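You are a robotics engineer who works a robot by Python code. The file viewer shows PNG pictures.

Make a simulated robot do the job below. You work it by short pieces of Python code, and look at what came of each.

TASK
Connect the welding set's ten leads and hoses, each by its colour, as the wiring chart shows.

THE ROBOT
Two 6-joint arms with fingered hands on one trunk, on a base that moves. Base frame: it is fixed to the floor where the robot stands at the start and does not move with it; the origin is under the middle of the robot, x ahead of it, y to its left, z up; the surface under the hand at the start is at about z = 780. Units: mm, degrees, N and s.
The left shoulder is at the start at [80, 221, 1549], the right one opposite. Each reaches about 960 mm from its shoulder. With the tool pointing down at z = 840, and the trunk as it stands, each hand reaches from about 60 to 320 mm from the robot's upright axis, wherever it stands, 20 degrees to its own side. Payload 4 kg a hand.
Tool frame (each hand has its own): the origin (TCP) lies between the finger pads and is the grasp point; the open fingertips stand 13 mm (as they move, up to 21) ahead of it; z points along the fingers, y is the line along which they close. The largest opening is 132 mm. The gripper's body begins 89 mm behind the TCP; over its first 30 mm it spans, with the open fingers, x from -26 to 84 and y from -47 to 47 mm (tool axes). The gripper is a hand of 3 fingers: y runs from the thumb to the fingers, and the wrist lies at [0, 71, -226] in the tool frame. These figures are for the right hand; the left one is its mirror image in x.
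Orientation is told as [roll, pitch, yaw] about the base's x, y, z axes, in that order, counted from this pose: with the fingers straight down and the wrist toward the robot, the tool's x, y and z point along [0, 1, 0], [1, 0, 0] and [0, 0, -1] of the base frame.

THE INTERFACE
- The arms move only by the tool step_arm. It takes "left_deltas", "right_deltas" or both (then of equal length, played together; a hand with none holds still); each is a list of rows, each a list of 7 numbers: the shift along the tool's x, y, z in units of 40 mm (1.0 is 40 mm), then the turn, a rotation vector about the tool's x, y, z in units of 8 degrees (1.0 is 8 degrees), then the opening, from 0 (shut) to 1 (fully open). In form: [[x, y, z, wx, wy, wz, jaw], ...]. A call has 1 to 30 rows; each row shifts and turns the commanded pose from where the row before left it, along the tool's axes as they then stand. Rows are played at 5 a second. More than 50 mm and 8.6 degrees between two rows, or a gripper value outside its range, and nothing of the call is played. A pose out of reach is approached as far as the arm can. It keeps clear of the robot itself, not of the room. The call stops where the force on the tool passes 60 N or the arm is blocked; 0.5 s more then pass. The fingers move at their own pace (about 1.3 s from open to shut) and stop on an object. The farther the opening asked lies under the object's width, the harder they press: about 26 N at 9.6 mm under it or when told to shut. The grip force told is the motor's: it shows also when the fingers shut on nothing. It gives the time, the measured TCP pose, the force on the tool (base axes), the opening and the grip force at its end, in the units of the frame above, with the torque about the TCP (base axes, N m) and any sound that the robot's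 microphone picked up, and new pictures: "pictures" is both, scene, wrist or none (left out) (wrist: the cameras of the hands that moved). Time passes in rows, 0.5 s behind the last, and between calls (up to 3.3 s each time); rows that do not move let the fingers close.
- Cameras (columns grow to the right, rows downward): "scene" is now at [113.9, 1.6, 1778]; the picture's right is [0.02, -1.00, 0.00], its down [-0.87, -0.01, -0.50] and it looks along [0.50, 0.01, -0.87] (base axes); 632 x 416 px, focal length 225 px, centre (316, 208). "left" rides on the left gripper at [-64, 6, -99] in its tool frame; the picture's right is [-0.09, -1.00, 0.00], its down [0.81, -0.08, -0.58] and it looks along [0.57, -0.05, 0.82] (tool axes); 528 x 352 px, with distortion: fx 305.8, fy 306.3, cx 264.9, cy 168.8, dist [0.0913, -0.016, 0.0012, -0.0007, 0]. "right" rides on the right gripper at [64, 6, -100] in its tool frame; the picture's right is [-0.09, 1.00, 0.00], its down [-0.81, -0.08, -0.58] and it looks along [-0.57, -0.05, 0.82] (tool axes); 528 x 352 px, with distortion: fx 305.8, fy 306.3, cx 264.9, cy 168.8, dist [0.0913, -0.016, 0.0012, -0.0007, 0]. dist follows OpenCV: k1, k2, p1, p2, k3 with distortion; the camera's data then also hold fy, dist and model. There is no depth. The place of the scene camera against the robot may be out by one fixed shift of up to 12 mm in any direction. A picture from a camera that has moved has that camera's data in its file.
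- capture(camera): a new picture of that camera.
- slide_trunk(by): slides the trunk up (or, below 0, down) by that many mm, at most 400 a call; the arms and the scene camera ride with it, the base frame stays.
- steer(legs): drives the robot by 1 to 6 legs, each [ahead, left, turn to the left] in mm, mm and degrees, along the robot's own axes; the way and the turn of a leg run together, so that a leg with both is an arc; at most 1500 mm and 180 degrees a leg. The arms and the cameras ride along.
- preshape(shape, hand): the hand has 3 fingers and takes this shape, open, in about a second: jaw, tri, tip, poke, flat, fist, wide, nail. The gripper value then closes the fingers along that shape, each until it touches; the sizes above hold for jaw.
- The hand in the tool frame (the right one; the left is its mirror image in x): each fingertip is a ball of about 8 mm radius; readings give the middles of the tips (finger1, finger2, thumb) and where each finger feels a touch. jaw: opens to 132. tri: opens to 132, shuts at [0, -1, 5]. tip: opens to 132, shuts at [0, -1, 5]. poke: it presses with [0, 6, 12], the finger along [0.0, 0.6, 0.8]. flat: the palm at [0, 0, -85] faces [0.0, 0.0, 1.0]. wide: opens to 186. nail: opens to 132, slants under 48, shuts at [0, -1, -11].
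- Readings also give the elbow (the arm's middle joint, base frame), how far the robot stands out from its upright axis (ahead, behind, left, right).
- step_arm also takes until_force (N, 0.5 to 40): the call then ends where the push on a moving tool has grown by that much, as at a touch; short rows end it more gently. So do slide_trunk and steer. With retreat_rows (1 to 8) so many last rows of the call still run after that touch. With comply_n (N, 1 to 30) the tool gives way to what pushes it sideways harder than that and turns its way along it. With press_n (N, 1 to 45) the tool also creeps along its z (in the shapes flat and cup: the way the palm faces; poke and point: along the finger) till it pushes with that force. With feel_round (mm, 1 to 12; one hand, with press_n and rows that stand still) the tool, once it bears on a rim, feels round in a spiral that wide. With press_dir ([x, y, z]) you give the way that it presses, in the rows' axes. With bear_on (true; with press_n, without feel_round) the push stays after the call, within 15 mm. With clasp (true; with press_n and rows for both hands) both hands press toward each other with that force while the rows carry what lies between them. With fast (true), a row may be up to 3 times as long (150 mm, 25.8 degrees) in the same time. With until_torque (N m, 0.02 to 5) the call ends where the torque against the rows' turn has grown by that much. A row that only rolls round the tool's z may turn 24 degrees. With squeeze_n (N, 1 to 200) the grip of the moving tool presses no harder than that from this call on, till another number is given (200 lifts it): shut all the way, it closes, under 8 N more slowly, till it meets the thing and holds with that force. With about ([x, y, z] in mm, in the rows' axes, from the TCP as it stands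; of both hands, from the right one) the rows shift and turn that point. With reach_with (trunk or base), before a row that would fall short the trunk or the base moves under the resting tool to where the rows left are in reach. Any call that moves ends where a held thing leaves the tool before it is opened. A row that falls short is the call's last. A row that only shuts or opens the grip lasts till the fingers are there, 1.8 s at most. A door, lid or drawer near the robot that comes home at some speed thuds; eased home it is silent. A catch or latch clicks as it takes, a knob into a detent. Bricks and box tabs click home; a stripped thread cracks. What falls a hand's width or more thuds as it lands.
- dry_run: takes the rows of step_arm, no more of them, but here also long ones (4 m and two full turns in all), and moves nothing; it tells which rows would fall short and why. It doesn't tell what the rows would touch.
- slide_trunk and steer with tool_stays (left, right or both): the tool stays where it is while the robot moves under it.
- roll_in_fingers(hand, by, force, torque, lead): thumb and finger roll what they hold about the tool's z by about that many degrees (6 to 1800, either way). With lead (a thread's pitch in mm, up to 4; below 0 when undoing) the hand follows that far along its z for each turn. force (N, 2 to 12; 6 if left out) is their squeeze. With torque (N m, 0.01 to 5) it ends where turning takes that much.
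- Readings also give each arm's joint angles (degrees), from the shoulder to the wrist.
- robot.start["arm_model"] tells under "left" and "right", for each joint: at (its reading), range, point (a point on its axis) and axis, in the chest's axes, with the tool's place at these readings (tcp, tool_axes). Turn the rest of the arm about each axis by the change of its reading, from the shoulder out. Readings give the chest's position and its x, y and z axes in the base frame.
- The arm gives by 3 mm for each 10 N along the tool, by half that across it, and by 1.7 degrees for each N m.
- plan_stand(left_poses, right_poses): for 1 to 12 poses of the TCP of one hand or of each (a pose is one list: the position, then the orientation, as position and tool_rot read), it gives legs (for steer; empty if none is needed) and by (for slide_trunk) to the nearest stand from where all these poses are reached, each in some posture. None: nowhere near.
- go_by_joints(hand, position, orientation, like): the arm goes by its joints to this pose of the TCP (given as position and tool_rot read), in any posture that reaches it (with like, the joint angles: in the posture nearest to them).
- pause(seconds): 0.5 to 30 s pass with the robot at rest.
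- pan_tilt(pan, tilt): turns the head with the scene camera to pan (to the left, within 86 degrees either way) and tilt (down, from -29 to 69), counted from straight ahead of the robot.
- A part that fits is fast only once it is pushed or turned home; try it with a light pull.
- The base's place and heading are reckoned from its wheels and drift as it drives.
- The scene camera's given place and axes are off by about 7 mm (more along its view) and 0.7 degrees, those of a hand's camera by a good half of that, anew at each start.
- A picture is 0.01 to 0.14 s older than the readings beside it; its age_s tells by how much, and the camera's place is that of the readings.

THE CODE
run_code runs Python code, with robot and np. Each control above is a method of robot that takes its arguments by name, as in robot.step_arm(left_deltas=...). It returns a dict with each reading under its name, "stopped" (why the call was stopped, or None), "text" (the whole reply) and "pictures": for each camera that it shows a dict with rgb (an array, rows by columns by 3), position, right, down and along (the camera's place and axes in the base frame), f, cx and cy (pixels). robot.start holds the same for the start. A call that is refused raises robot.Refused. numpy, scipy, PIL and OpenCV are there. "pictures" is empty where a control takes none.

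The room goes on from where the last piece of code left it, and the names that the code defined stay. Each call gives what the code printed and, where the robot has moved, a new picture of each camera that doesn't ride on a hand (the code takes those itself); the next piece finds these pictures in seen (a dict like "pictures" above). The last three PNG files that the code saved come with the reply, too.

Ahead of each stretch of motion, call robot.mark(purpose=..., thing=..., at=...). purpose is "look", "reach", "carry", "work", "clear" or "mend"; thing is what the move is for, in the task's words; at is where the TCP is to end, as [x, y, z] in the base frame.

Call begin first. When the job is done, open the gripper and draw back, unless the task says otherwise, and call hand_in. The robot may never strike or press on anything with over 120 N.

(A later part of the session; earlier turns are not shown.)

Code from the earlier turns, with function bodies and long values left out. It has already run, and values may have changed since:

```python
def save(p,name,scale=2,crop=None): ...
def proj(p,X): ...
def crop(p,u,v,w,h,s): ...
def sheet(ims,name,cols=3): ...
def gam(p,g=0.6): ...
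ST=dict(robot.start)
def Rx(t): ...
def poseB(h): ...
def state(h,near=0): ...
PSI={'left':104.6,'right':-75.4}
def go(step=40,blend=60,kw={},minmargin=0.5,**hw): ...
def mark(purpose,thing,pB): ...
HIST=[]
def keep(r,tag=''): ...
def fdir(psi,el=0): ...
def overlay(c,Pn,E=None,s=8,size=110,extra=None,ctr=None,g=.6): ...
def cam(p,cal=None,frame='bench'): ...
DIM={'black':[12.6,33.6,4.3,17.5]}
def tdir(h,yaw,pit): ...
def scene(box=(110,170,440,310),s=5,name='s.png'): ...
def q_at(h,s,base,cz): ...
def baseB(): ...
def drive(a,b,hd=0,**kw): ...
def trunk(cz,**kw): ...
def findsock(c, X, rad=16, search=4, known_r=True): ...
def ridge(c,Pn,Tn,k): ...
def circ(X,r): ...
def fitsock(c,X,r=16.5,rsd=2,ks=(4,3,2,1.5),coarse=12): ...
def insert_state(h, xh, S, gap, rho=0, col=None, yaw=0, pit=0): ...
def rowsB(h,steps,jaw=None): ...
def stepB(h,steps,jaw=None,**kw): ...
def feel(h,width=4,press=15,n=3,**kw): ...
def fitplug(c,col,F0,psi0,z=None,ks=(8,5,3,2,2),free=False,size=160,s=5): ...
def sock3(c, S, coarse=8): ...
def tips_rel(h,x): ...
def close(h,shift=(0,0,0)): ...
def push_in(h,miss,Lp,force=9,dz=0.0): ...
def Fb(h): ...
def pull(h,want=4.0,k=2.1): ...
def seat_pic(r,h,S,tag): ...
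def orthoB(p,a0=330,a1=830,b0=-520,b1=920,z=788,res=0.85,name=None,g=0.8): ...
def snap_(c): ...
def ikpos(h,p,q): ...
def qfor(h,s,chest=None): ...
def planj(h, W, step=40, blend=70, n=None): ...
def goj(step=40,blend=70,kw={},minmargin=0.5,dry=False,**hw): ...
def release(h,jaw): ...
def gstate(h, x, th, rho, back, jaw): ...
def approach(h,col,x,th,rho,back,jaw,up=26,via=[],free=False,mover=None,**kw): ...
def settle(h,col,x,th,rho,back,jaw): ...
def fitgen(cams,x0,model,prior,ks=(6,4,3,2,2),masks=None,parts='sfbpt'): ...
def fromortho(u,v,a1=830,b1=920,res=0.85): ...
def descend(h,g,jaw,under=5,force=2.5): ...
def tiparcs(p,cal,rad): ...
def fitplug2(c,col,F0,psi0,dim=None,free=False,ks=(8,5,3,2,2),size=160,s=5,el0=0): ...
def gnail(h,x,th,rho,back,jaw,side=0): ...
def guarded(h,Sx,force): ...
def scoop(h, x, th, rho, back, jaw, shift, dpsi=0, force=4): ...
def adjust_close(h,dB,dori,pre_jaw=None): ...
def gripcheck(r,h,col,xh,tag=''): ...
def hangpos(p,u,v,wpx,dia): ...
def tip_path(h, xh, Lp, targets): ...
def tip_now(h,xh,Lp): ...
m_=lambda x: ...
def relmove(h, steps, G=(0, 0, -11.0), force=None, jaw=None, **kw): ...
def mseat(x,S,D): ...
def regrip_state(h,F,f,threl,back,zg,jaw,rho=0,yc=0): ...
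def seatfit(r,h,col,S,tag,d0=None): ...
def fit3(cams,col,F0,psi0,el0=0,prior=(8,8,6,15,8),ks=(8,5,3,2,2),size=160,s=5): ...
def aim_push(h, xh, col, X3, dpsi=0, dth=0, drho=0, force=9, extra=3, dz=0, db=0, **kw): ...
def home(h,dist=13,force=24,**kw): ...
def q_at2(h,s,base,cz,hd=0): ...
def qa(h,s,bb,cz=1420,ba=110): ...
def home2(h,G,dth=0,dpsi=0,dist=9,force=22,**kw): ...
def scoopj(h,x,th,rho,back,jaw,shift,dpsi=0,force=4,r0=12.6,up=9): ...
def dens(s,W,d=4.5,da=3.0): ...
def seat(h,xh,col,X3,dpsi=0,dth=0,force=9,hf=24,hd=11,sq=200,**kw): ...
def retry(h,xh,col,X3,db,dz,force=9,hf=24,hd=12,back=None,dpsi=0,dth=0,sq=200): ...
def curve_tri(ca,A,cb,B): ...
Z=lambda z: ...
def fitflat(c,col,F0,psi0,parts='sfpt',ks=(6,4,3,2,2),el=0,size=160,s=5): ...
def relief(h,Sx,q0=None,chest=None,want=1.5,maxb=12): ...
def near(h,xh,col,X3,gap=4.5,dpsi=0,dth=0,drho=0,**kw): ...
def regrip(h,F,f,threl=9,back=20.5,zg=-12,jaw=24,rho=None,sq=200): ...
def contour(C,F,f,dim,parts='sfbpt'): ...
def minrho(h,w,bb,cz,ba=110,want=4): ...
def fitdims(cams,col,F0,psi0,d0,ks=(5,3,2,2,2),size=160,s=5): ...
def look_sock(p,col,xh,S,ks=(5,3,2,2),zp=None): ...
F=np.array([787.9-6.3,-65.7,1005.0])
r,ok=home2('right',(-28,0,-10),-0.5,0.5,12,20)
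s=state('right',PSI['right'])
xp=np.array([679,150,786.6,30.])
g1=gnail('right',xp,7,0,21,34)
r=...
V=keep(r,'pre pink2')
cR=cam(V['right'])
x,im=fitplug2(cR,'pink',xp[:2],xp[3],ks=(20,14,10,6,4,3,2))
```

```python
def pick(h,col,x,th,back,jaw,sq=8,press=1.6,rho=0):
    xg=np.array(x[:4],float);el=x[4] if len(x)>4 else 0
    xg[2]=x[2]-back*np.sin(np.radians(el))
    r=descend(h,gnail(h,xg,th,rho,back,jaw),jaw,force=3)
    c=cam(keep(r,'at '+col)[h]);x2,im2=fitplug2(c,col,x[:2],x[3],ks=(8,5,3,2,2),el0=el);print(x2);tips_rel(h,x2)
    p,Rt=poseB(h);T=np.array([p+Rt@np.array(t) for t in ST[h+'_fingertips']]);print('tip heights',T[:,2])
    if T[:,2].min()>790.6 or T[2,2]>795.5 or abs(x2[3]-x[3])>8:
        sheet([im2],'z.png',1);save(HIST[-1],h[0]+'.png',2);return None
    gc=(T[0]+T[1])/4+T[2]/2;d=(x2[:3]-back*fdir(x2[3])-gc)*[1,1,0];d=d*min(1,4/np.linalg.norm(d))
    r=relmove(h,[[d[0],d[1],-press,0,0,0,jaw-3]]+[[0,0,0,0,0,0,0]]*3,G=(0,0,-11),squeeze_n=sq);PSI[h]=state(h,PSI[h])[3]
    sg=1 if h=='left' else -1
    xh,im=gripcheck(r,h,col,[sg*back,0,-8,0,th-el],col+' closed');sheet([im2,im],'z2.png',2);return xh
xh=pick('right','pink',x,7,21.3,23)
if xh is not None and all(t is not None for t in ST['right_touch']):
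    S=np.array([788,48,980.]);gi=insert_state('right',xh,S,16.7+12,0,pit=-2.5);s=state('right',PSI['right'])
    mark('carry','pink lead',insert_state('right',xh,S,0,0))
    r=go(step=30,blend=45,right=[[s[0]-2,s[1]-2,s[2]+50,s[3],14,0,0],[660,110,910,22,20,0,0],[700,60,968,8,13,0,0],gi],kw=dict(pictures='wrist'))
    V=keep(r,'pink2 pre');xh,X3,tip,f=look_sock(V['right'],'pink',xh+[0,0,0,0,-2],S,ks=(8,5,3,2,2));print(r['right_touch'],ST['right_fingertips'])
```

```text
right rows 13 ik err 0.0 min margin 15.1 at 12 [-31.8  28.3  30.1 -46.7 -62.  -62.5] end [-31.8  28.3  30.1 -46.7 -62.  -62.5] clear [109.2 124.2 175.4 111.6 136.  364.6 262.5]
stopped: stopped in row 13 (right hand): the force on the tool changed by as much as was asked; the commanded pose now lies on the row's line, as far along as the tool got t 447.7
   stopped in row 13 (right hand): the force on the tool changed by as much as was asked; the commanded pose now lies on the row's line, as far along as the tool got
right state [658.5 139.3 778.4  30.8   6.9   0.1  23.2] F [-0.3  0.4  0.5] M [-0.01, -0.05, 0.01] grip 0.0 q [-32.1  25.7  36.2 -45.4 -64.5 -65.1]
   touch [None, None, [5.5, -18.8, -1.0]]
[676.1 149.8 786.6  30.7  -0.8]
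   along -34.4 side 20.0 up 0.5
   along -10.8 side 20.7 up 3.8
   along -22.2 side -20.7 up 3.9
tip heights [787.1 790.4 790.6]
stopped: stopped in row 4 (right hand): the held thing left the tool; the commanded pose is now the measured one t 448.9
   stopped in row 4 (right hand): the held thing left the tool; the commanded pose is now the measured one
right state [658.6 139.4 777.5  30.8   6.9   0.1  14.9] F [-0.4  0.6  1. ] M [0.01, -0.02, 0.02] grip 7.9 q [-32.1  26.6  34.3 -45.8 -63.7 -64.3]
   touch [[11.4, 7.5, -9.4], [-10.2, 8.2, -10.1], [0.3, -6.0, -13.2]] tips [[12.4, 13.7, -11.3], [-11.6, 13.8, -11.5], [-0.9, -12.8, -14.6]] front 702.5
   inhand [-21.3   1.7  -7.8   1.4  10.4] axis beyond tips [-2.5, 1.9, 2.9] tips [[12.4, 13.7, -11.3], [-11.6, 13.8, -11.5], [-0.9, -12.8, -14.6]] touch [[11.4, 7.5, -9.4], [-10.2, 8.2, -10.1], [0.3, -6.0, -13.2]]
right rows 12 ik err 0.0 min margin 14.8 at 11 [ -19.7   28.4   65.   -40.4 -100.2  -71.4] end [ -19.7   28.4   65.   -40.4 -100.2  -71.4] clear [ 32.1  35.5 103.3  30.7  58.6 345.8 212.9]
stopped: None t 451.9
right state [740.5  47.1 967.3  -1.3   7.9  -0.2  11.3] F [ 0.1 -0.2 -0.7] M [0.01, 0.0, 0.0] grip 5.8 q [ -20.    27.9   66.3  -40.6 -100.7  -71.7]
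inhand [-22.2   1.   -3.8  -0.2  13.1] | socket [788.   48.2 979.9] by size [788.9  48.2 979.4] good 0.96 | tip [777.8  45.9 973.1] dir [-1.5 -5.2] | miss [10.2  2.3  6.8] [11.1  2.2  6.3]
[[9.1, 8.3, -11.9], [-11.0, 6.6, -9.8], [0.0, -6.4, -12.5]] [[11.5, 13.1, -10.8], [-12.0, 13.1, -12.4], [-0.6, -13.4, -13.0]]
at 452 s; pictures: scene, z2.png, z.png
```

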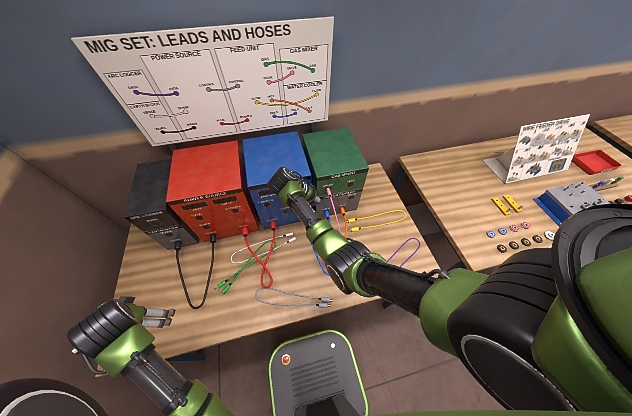

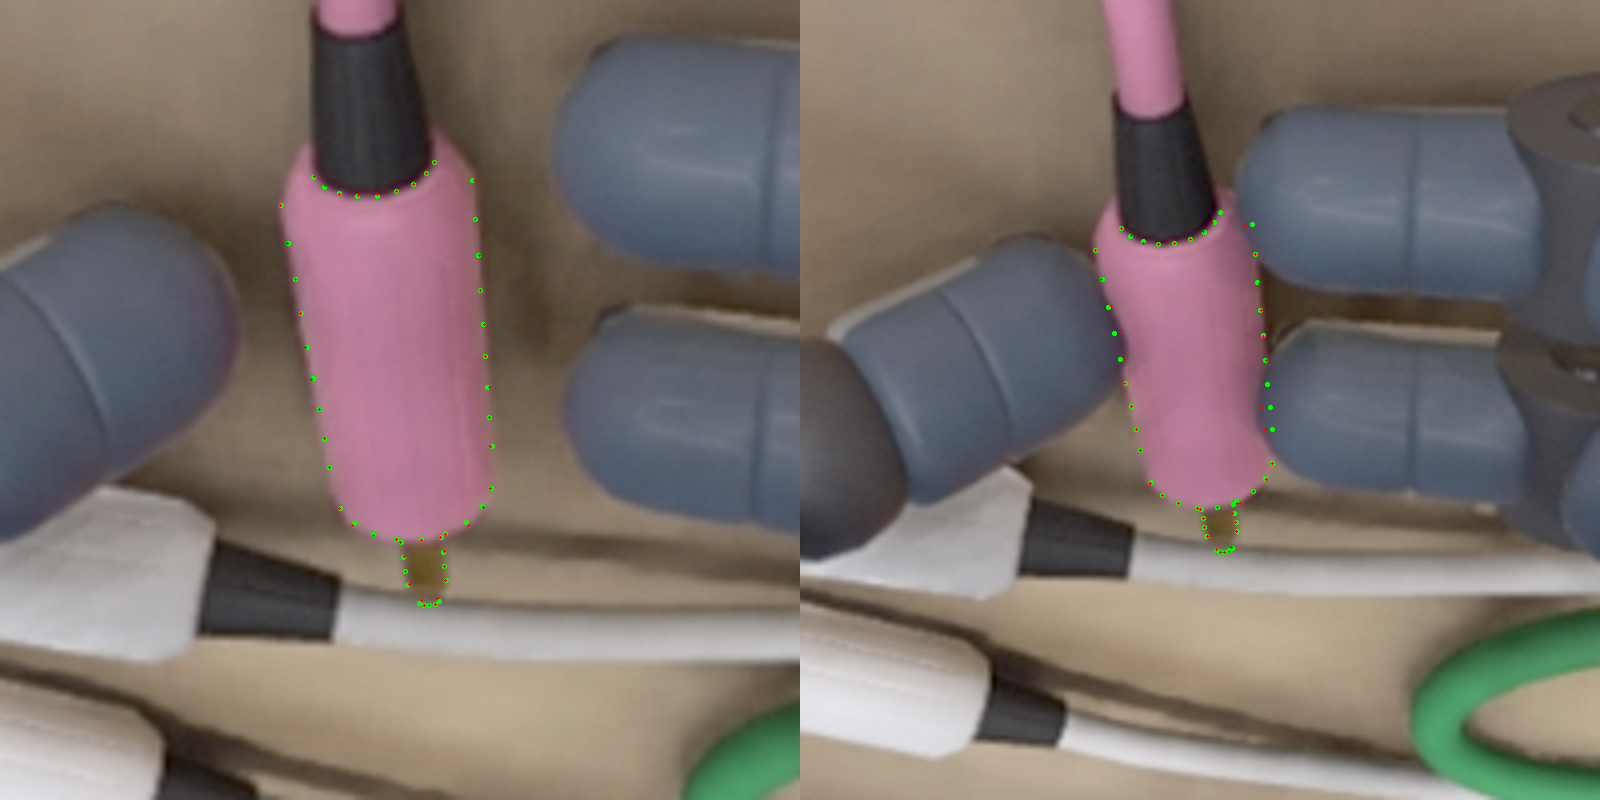

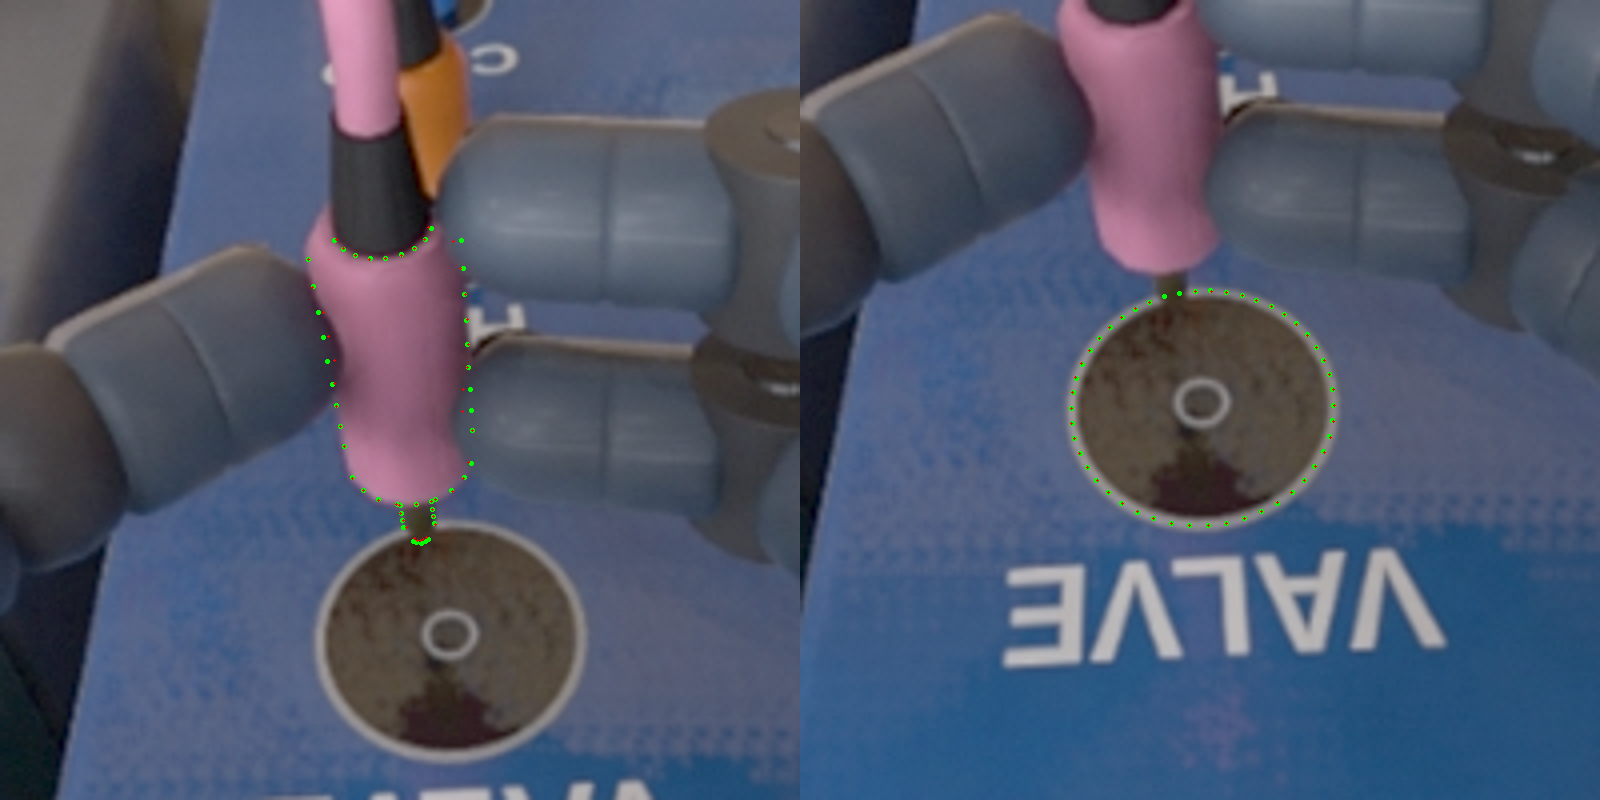

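```python
mark('work','pink lead',insert_state('right',xh,X3,0,0))
xh,X3,tip,f=near('right',xh,'pink',X3,4.5,dth=4.6,dpsi=1.3);print(ST['right_gripper_width'])
```

```text
stopped: None t 452.9
right state [745.8  46.5 974.1  -0.2  12.4  -0.1  11.3] F [-0.2  0.  -0.2] M [0.01, -0.03, 0.0] grip 5.8 q [-20.4  25.7  70.  -41.8 -98.1 -70.6]
   touch [[9.3, 8.2, -12.0], [-11.1, 6.8, -9.9], [0.2, -6.0, -12.2]] tips [[11.5, 13.1, -10.8], [-12.0, 13.1, -12.4], [-0.6, -13.4, -13.0]] front 766.5
inhand [-22.1   0.9  -3.7  -0.5  13.4] | socket [788.9  48.3 980.3] by size [787.8  48.4 981. ] good 0.69 | tip [783.1  46.8 982. ] dir [-0.7 -1.1] | miss [ 5.8  1.5 -1.7] [ 4.7  1.5 -1. ]
11.3
at 453 s; pictures: scene, z.png
```

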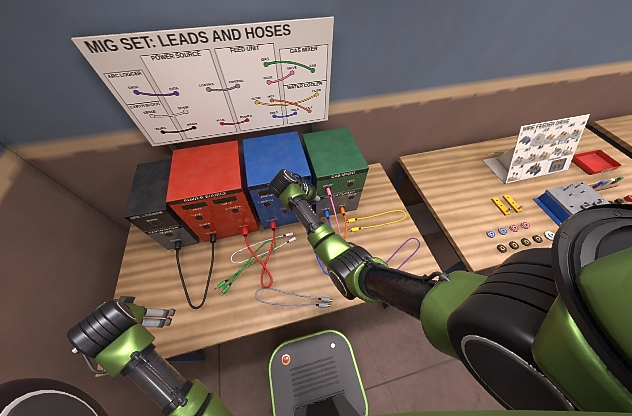

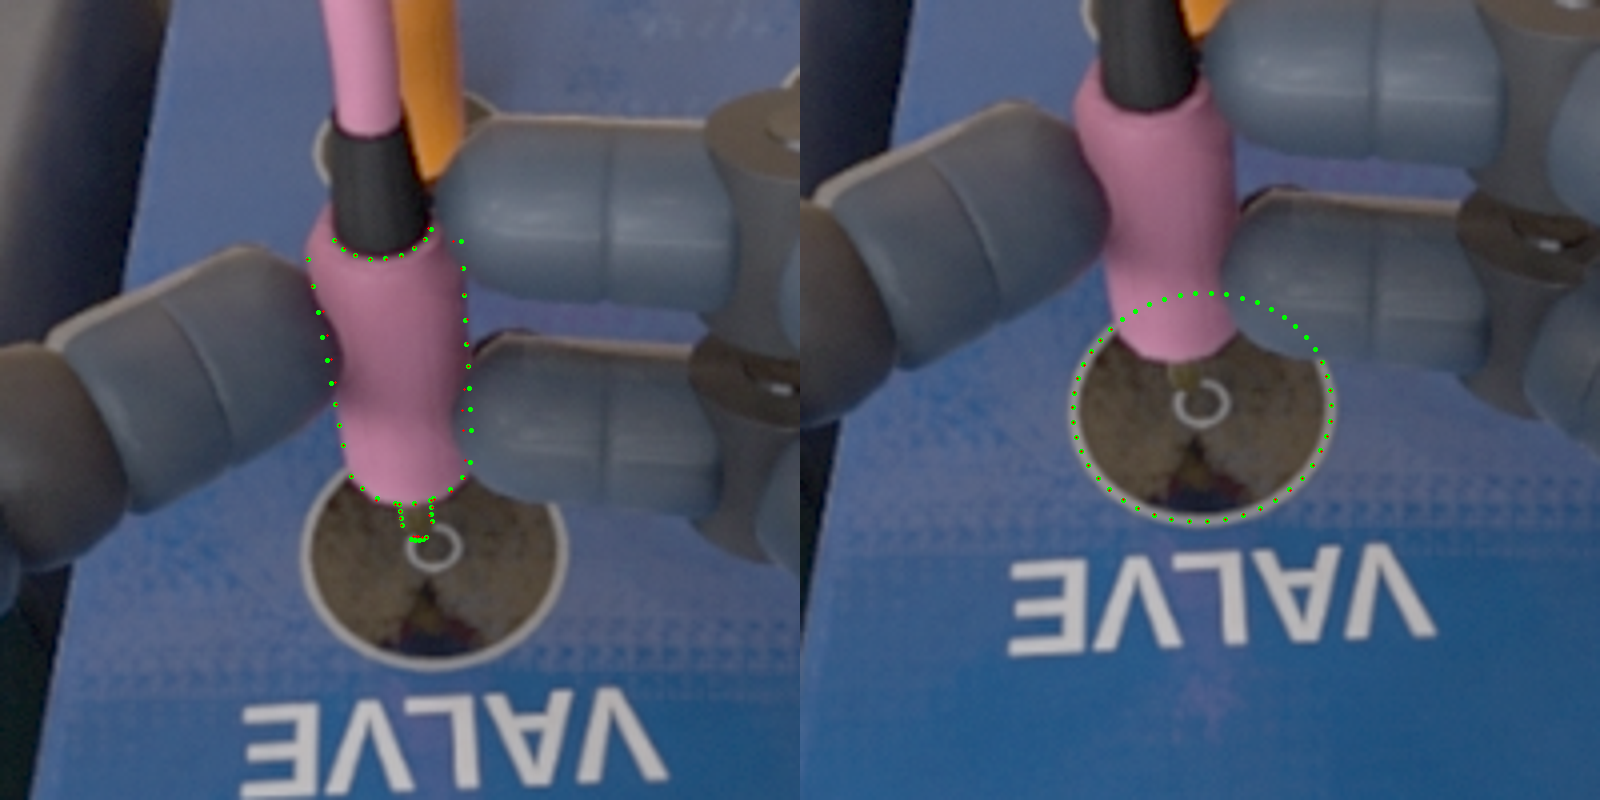

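```python
X3=np.array([788.9,48.3,980.1])
r,dep=aim_push('right',xh,'pink',X3,dth=0.3,dpsi=0.5,force=7,squeeze_n=11)
V=keep(r,'pink2 push');xh2,X3b,tip,f=look_sock(V['right'],'pink',xh,X3);print(ST['right_gripper_width'])
```

```text
stopped: stopped in row 10 (right hand): the force on the tool changed by as much as was asked; the commanded pose now lies on the row's line, as far along as the tool got t 455.3
   stopped in row 10 (right hand): the force on the tool changed by as much as was asked; the commanded pose now lies on the row's line, as far along as the tool got
right state [756.7  47.6 970.5   0.4  12.9  -0.2   9.9] F [-1.3 -0.  -0.8] M [0.01, -0.03, 0.0] grip 10.7 q [-20.2  26.9  67.6 -42.  -96.4 -70. ]
   touch [[11.8, 8.2, -10.9], [-14.3, 7.2, -5.3], [0.8, -4.7, -11.4]] tips [[11.5, 13.1, -10.8], [-12.2, 13.7, -10.8], [0.0, -12.2, -13.8]] front 776.6
   depth 5.3 False
inhand [-24.8   0.5   1.7  -0.4   9.5] | socket [788.9  48.5 979.2] by size [788.4  48.5 979.5] good 0.67 | tip [797.2  47.8 975.1] dir [-0.   3.3] | miss [-8.3  0.6  4.1] [-8.7  0.6  4.4]
9.9
at 455 s; pictures: scene, z.png
```

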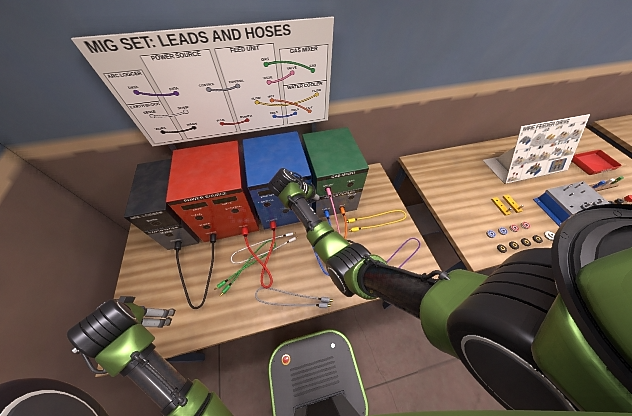

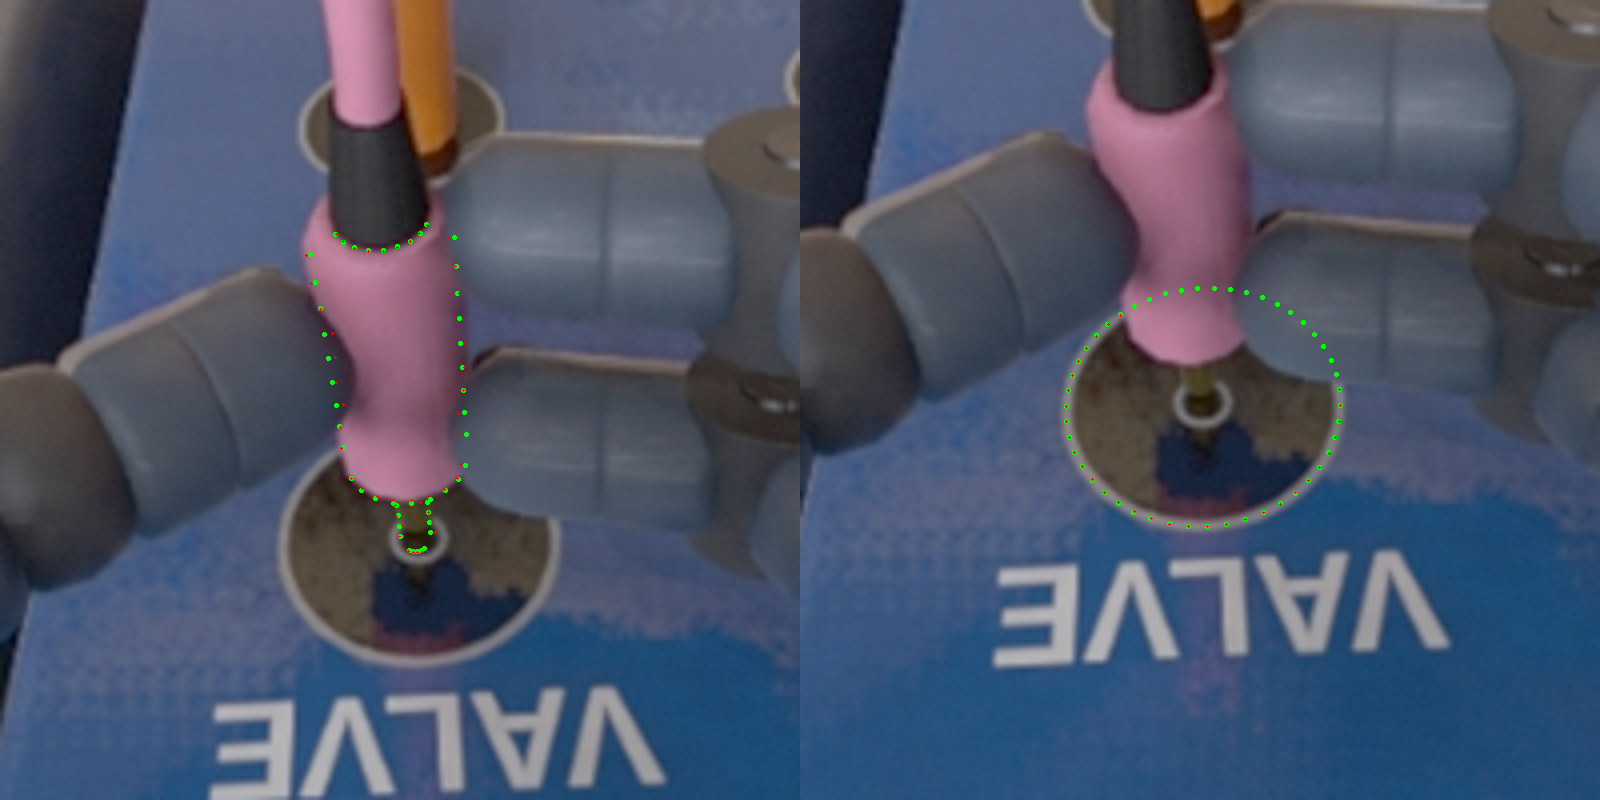

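```python
c=cam(V['right']);D=DIM['pink'];Xs=X3b.copy()
ims=[]
for d0,t0 in ((3,0),(3,-5),(5,3)):
    xs,sd,obs=fitgen([c],[d0,0,t0,0,0],lambda x:mseat(x,Xs,D),(3,4,6,.3,.3),(5,3,2,2),parts='sfb');print(xs,sd)
    F,f,_=mseat(xs,Xs,D);p_,Rt=poseB('right');print('  in tool',Rt.T@(F-p_))
ims.append(overlay(c,contour(c['position'],*mseat(xs,Xs,D),'sfbp')[0],obs[0][0],s=7,size=120))
ims.append(crop(gam(V['right'],.6),268,232,50,50,16))
sheet(ims,'z.png',2)
```

```text
[-1.  -0.1 -2.5 -0.  -0.4] [0.7 0.3 0.6 0.2 0.3]
  in tool [-15.8   0.8  -6. ]
[ 4.6  0.   1.8 -0.  -0. ] [0.8 0.3 0.9 0.2 0.3]
  in tool [-21.1   0.7  -4. ]
[-0.7 -0.1 -2.3 -0.1 -0.5] [0.7 0.3 0.6 0.2 0.3]
  in tool [-16.1   0.7  -5.8]
at 455 s; pictures: z.png
```

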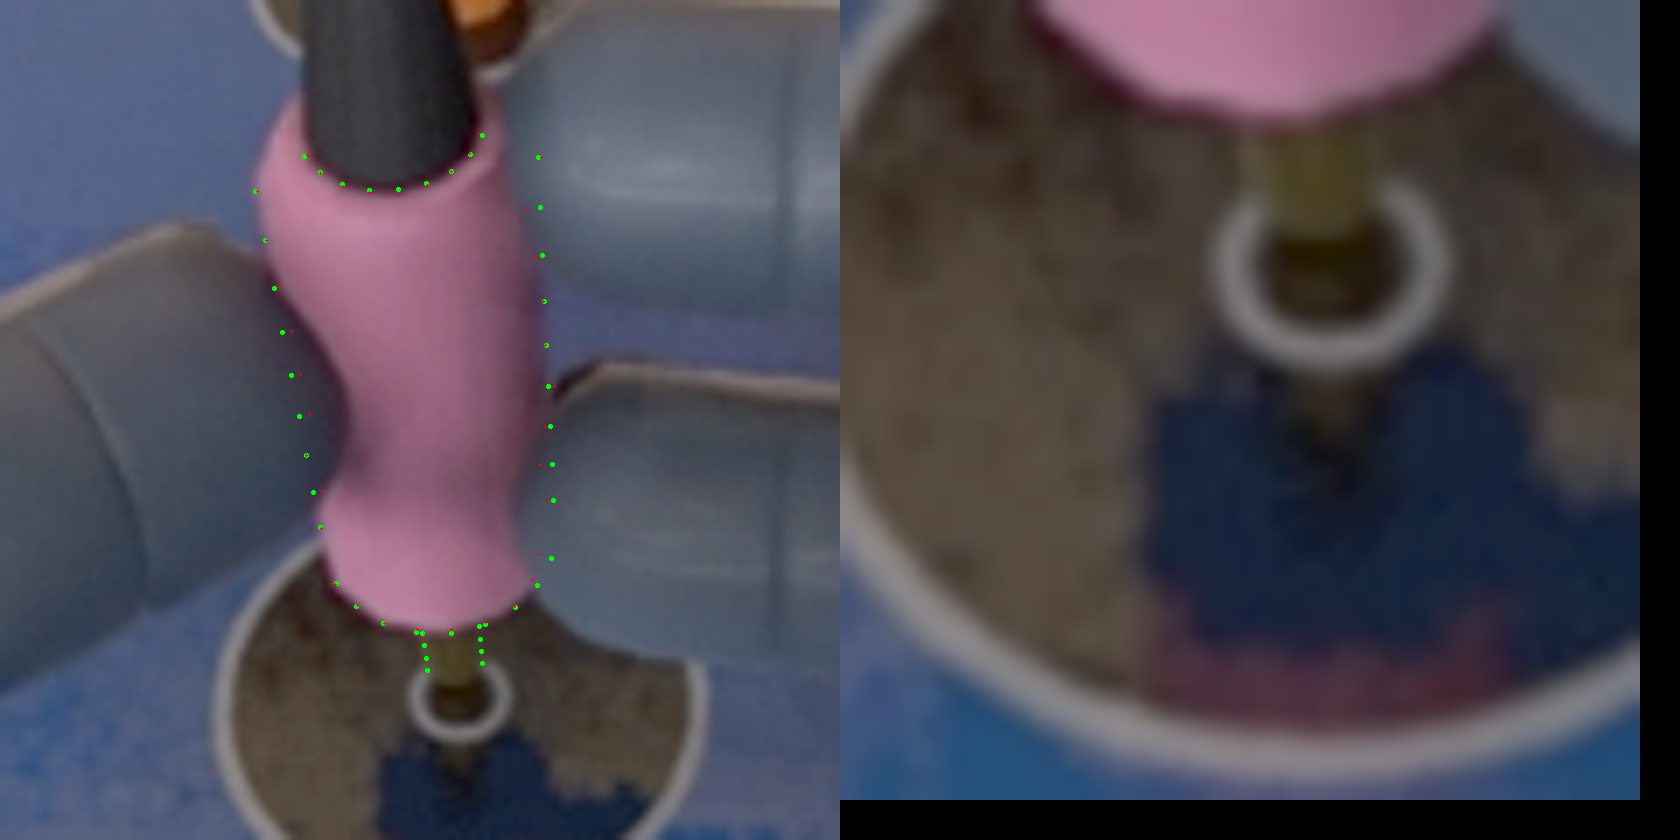

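```python
xh=np.array([-16.5,0.7,-5.7,-0.4,15.0]);G=xh[:3]+tdir('right',xh[3],xh[4])*16.7
r=relmove('right',[[-2.4,0.2,1.5,0,1.5,0]],G,squeeze_n=8)
V=keep(r,'pink2 near');xh,X3b,tip,f=look_sock(V['right'],'pink',xh,X3b)
u,v=proj(cam(V['right']),X3b)[0];print(u,v)
crop(gam(V['right'],.6),u,v,50,50,16).save('s.png')
```

```text
stopped: None t 456.4
right state [752.5  49.1 971.2   0.4  14.4   0.1  10.4] F [ 0.2  0.3 -0.5] M [-0.01, 0.02, -0.03] grip 5.2 q [-20.5  25.5  69.7 -42.2 -96.  -69.3]
   touch [[11.3, 6.4, -10.6], [-13.3, 7.3, -6.0], [0.6, -6.5, -10.9]] tips [[11.5, 13.1, -10.8], [-12.2, 13.7, -10.8], [-0.2, -12.8, -12.5]] front 772.5
inhand [-19.2   0.8  -2.9   0.4  13.9] | socket [788.4  49.3 979.7] by size [788.2  49.3 979.8] good 0.69 | tip [787.2  50.  978.8] dir [0.7 0.5] | miss [ 1.3 -0.7  0.9] [ 1.1 -0.7  1.1]
271.81374811913827 223.393517545677
at 456 s; pictures: scene, z.png, s.png
```

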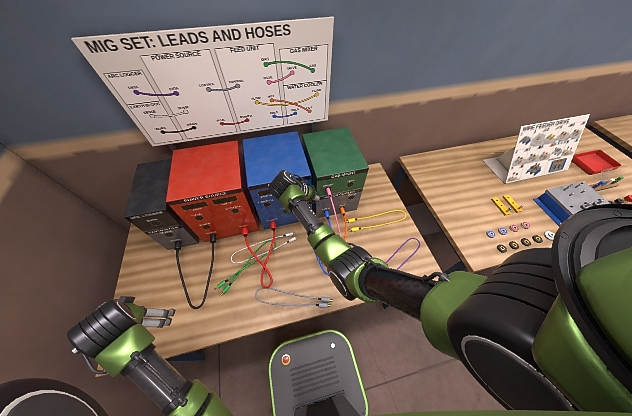

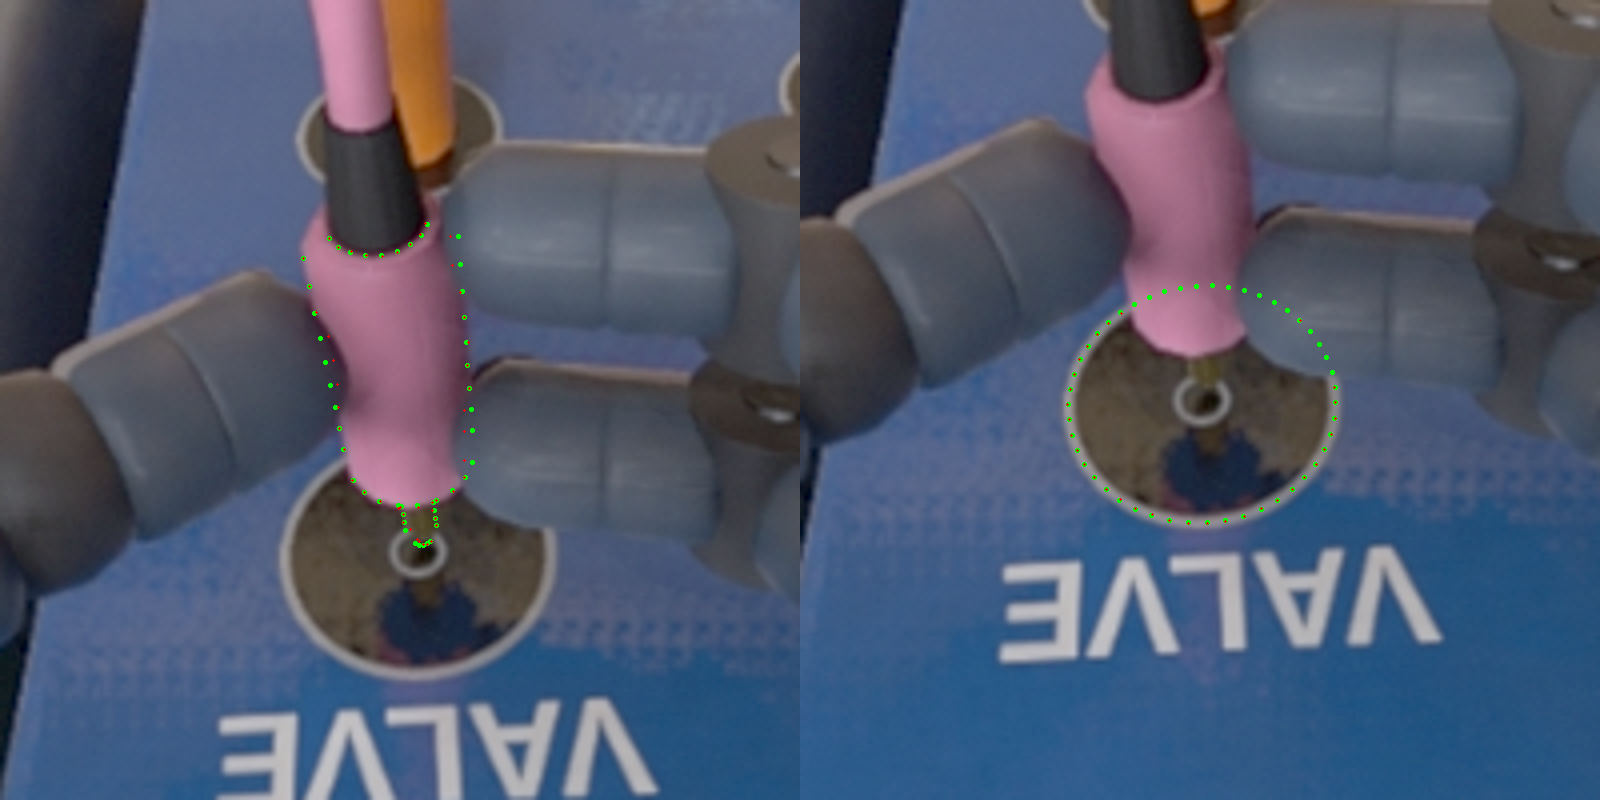

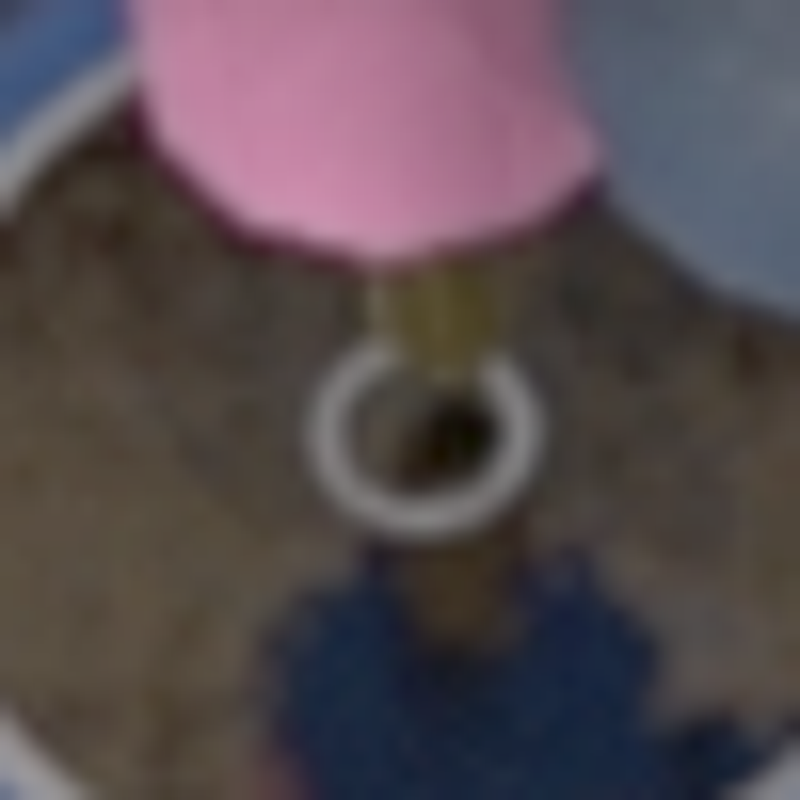

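```python
s0=state('right')
r=relmove('right',[[0,-0.8,1.5,0,0,0]]+[[1.0,0,0,0,0,0]]*4+[[1.6,0,0,0,0,0]]*6,G,3.5,squeeze_n=10)
print(state('right')[:3]-s0[:3])
V=keep(r,'pink2 push');c=cam(V['right']);X3b=sock3(c,X3b)[0]
u,v=proj(c,X3b)[0];crop(gam(V['right'],.6),u,v-25,100,110,8).save('s.png')
```

```text
stopped: stopped in row 10 (right hand): the force on the tool changed by as much as was asked; the commanded pose now lies on the row's line, as far along as the tool got t 458.9
   stopped in row 10 (right hand): the force on the tool changed by as much as was asked; the commanded pose now lies on the row's line, as far along as the tool got
right state [761.4  47.4 972.5   0.4  14.5   0.1   9.6] F [-1.2  0.9  0.5] M [0.02, -0.01, -0.02] grip 9.6 q [-20.1  26.7  68.1 -42.2 -95.3 -69.3]
   touch [[10.4, 7.0, -12.6], [-13.8, 8.5, -6.9], [1.3, -5.8, -11.1]] tips [[11.5, 13.1, -10.8], [-12.2, 13.7, -10.8], [0.3, -11.9, -12.5]] front 781.5
[ 8.9 -1.7  1.3]
at 459 s; pictures: scene, s.png
```

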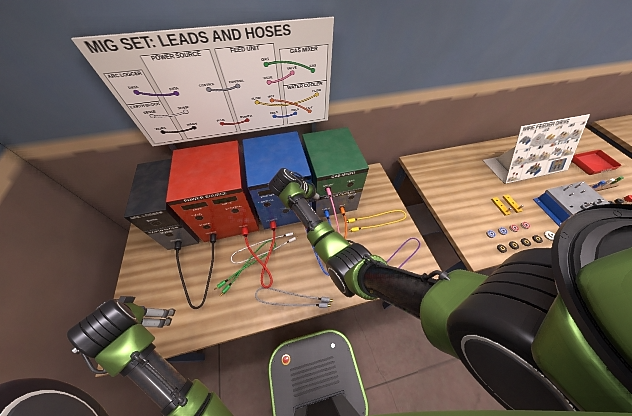

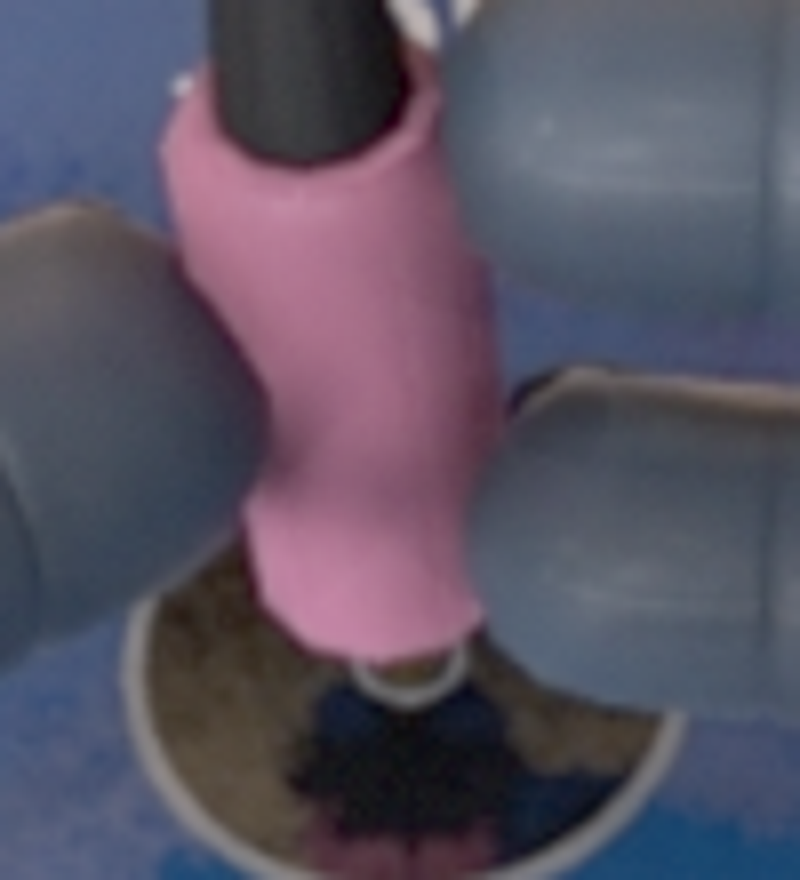

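```python
xs,sd,obs=fitgen([c],[7.5,0,0,0,0],lambda x:mseat(x,X3b,D),(2,4,4,.3,.3),(5,3,2,2),parts='sfb');print(xs,X3b)
dep=float(np.clip(xs[0],6,9));f=fdir(0,3);F=X3b-f*(16.7-dep)
r=regrip('right',F,f,threl=6.5,back=21,zg=-12,jaw=21)
xh,im=gripcheck(r,'right','pink',[-21,0,-10,0,6.5],'pink2 regrip');sheet([im],'z.png',1)
p_,Rt=poseB('right');f=Rt@tdir('right',xh[3],xh[4]);print('face',p_+Rt@xh[:3],np.degrees(np.arcsin(f[1:])))
```

```text
[ 7.6  1.7 -0.2 -0.2 -0.1] [788.2  48.8 979.5]
stopped: None t 462.1
right state [759.2  48.5 966.3  -0.1   9.1   0.   10.7] F [ 0.4 -0.8  0.8] M [0.05, 0.0, 0.02] grip 25.5 q [-19.6  30.2  62.  -40.7 -97.3 -70.8]
   want [760.2  48.8 966.1   0.    9.5   0.1  21. ]
   inhand [-20.7   0.6  -9.9   0.8   4.5] axis beyond tips [-1.3, 1.7, 2.9] tips [[11.4, 12.0, -11.1], [-12.4, 12.4, -12.3], [-0.1, -11.8, -14.5]] touch [[10.4, 6.5, -13.2], [-12.2, 6.9, -10.6], [-0.5, -7.1, -12.4]]
face [778.   49.1 979.4] [0.7 4.6]
at 462 s; pictures: scene, z.png
```

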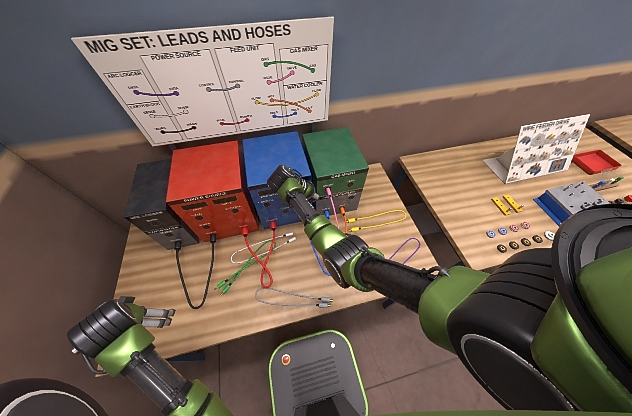

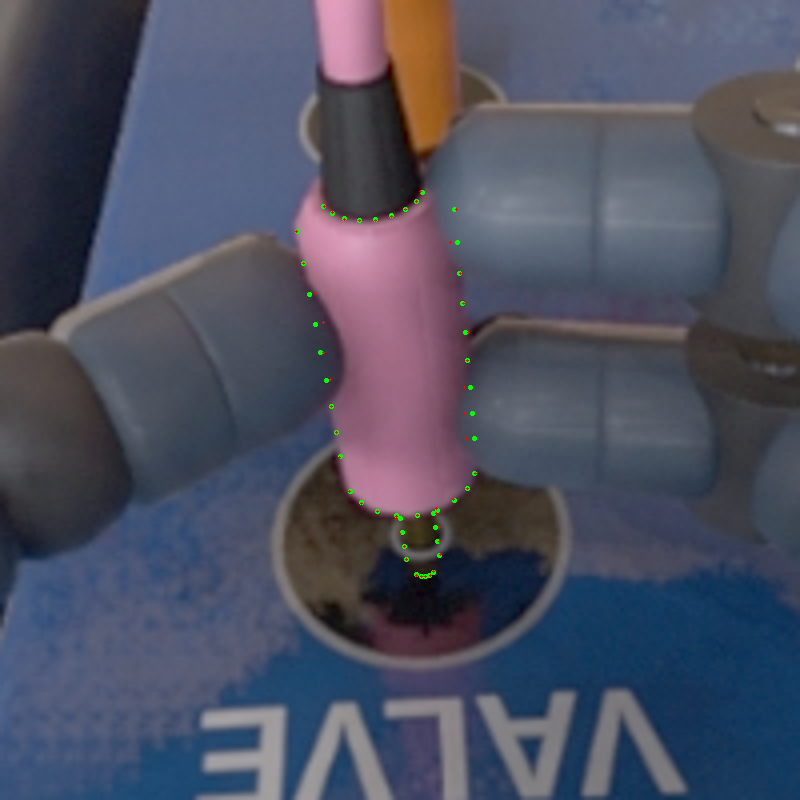

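```python
r,ok=home2('right',(-31,0,-9),-2.8,-0.5,17,20)
if ok: r=pull('right',3.4,2.0)
V=keep(r,'pink2 home');save(V['right'],'r.png',2)
```

```text
stopped: None t 464.9
right state [766.9  49.5 967.1  -0.6   6.4  -0.2  10.7] F [-19.3  -0.1   2.1] M [0.0, -0.25, 0.02] grip 25.1 q [-19.   34.9  54.1 -39.8 -96.9 -70.7]
   touch [[11.2, 6.7, -13.7], [-12.5, 7.0, -10.9], [0.4, -7.7, -12.9]] tips [[11.4, 12.0, -11.1], [-12.4, 12.4, -12.3], [-0.1, -11.8, -14.5]] front 798.4
   snapped False
at 465 s; pictures: scene, r.png
```

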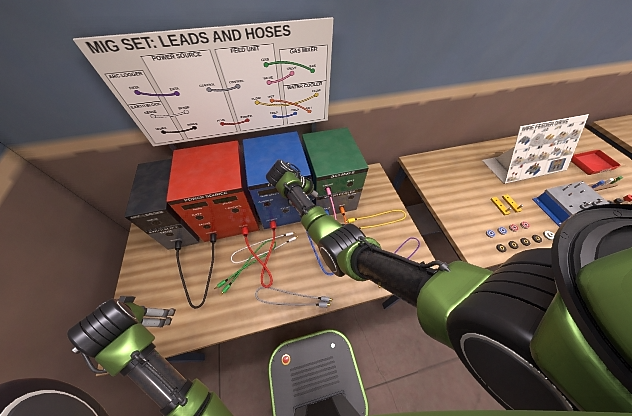

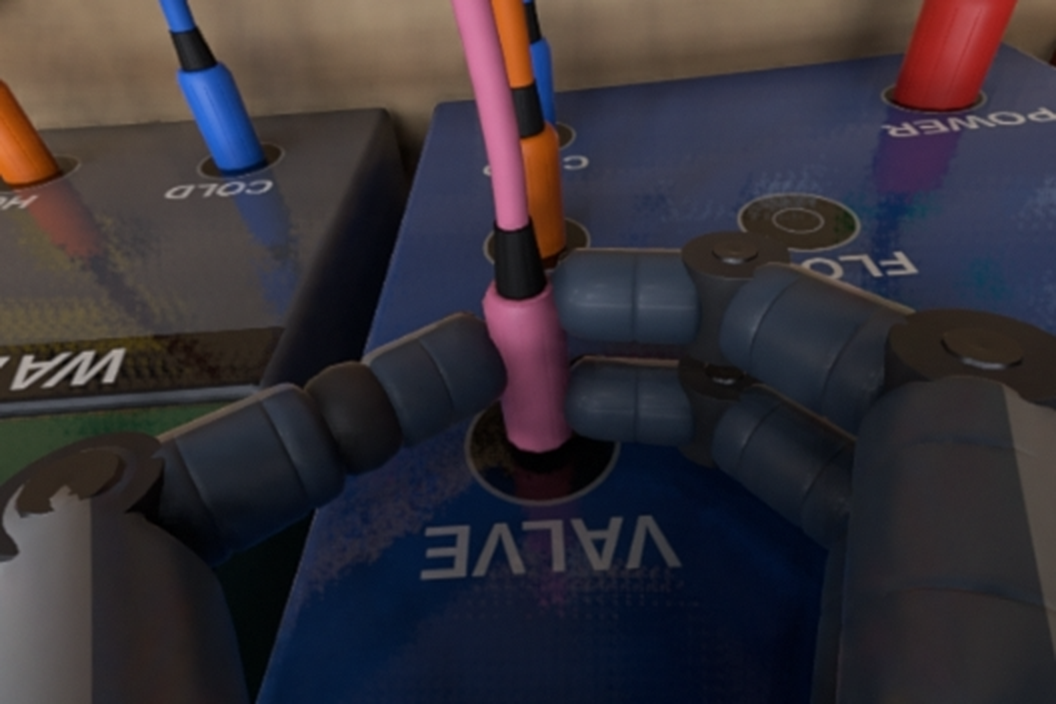

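```python
r,ok=home2('right',(-20,0,-9),0,0,4.5,10)
if ok: r=pull('right',3.4,2.0)
V=keep(r,'pink2 home');save(V['right'],'r.png',2)
```

```text
stopped: None t 465.9
   heard: snap
right state [771.6  49.  968.   -0.6   6.4  -0.2  10.7] F [-21.1  -0.1   2.2] M [0.02, -0.27, 0.0] grip 26.1 q [-18.9  35.9  52.4 -39.8 -96.3 -70.3]
   touch [[10.7, 6.6, -12.5], [-12.0, 6.9, -11.1], [0.3, -6.9, -12.2]] tips [[11.7, 12.7, -11.7], [-12.4, 12.4, -12.3], [-0.1, -11.8, -14.5]] front 802.5
   snapped True
stopped: None t 467.6
right state [768.5  49.8 967.4  -0.6   6.4   0.1  10.7] F [ 3.  -0.5 -1.1] M [-0.01, 0.03, 0.02] grip 25.9 q [-19.1  34.3  55.8 -39.9 -97.5 -71. ]
   touch [[11.3, 7.2, -11.5], [-10.7, 7.0, -11.2], [0.1, -7.6, -13.3]]
   pull 3.0 N; moved -3.1
at 468 s; pictures: scene, r.png
```

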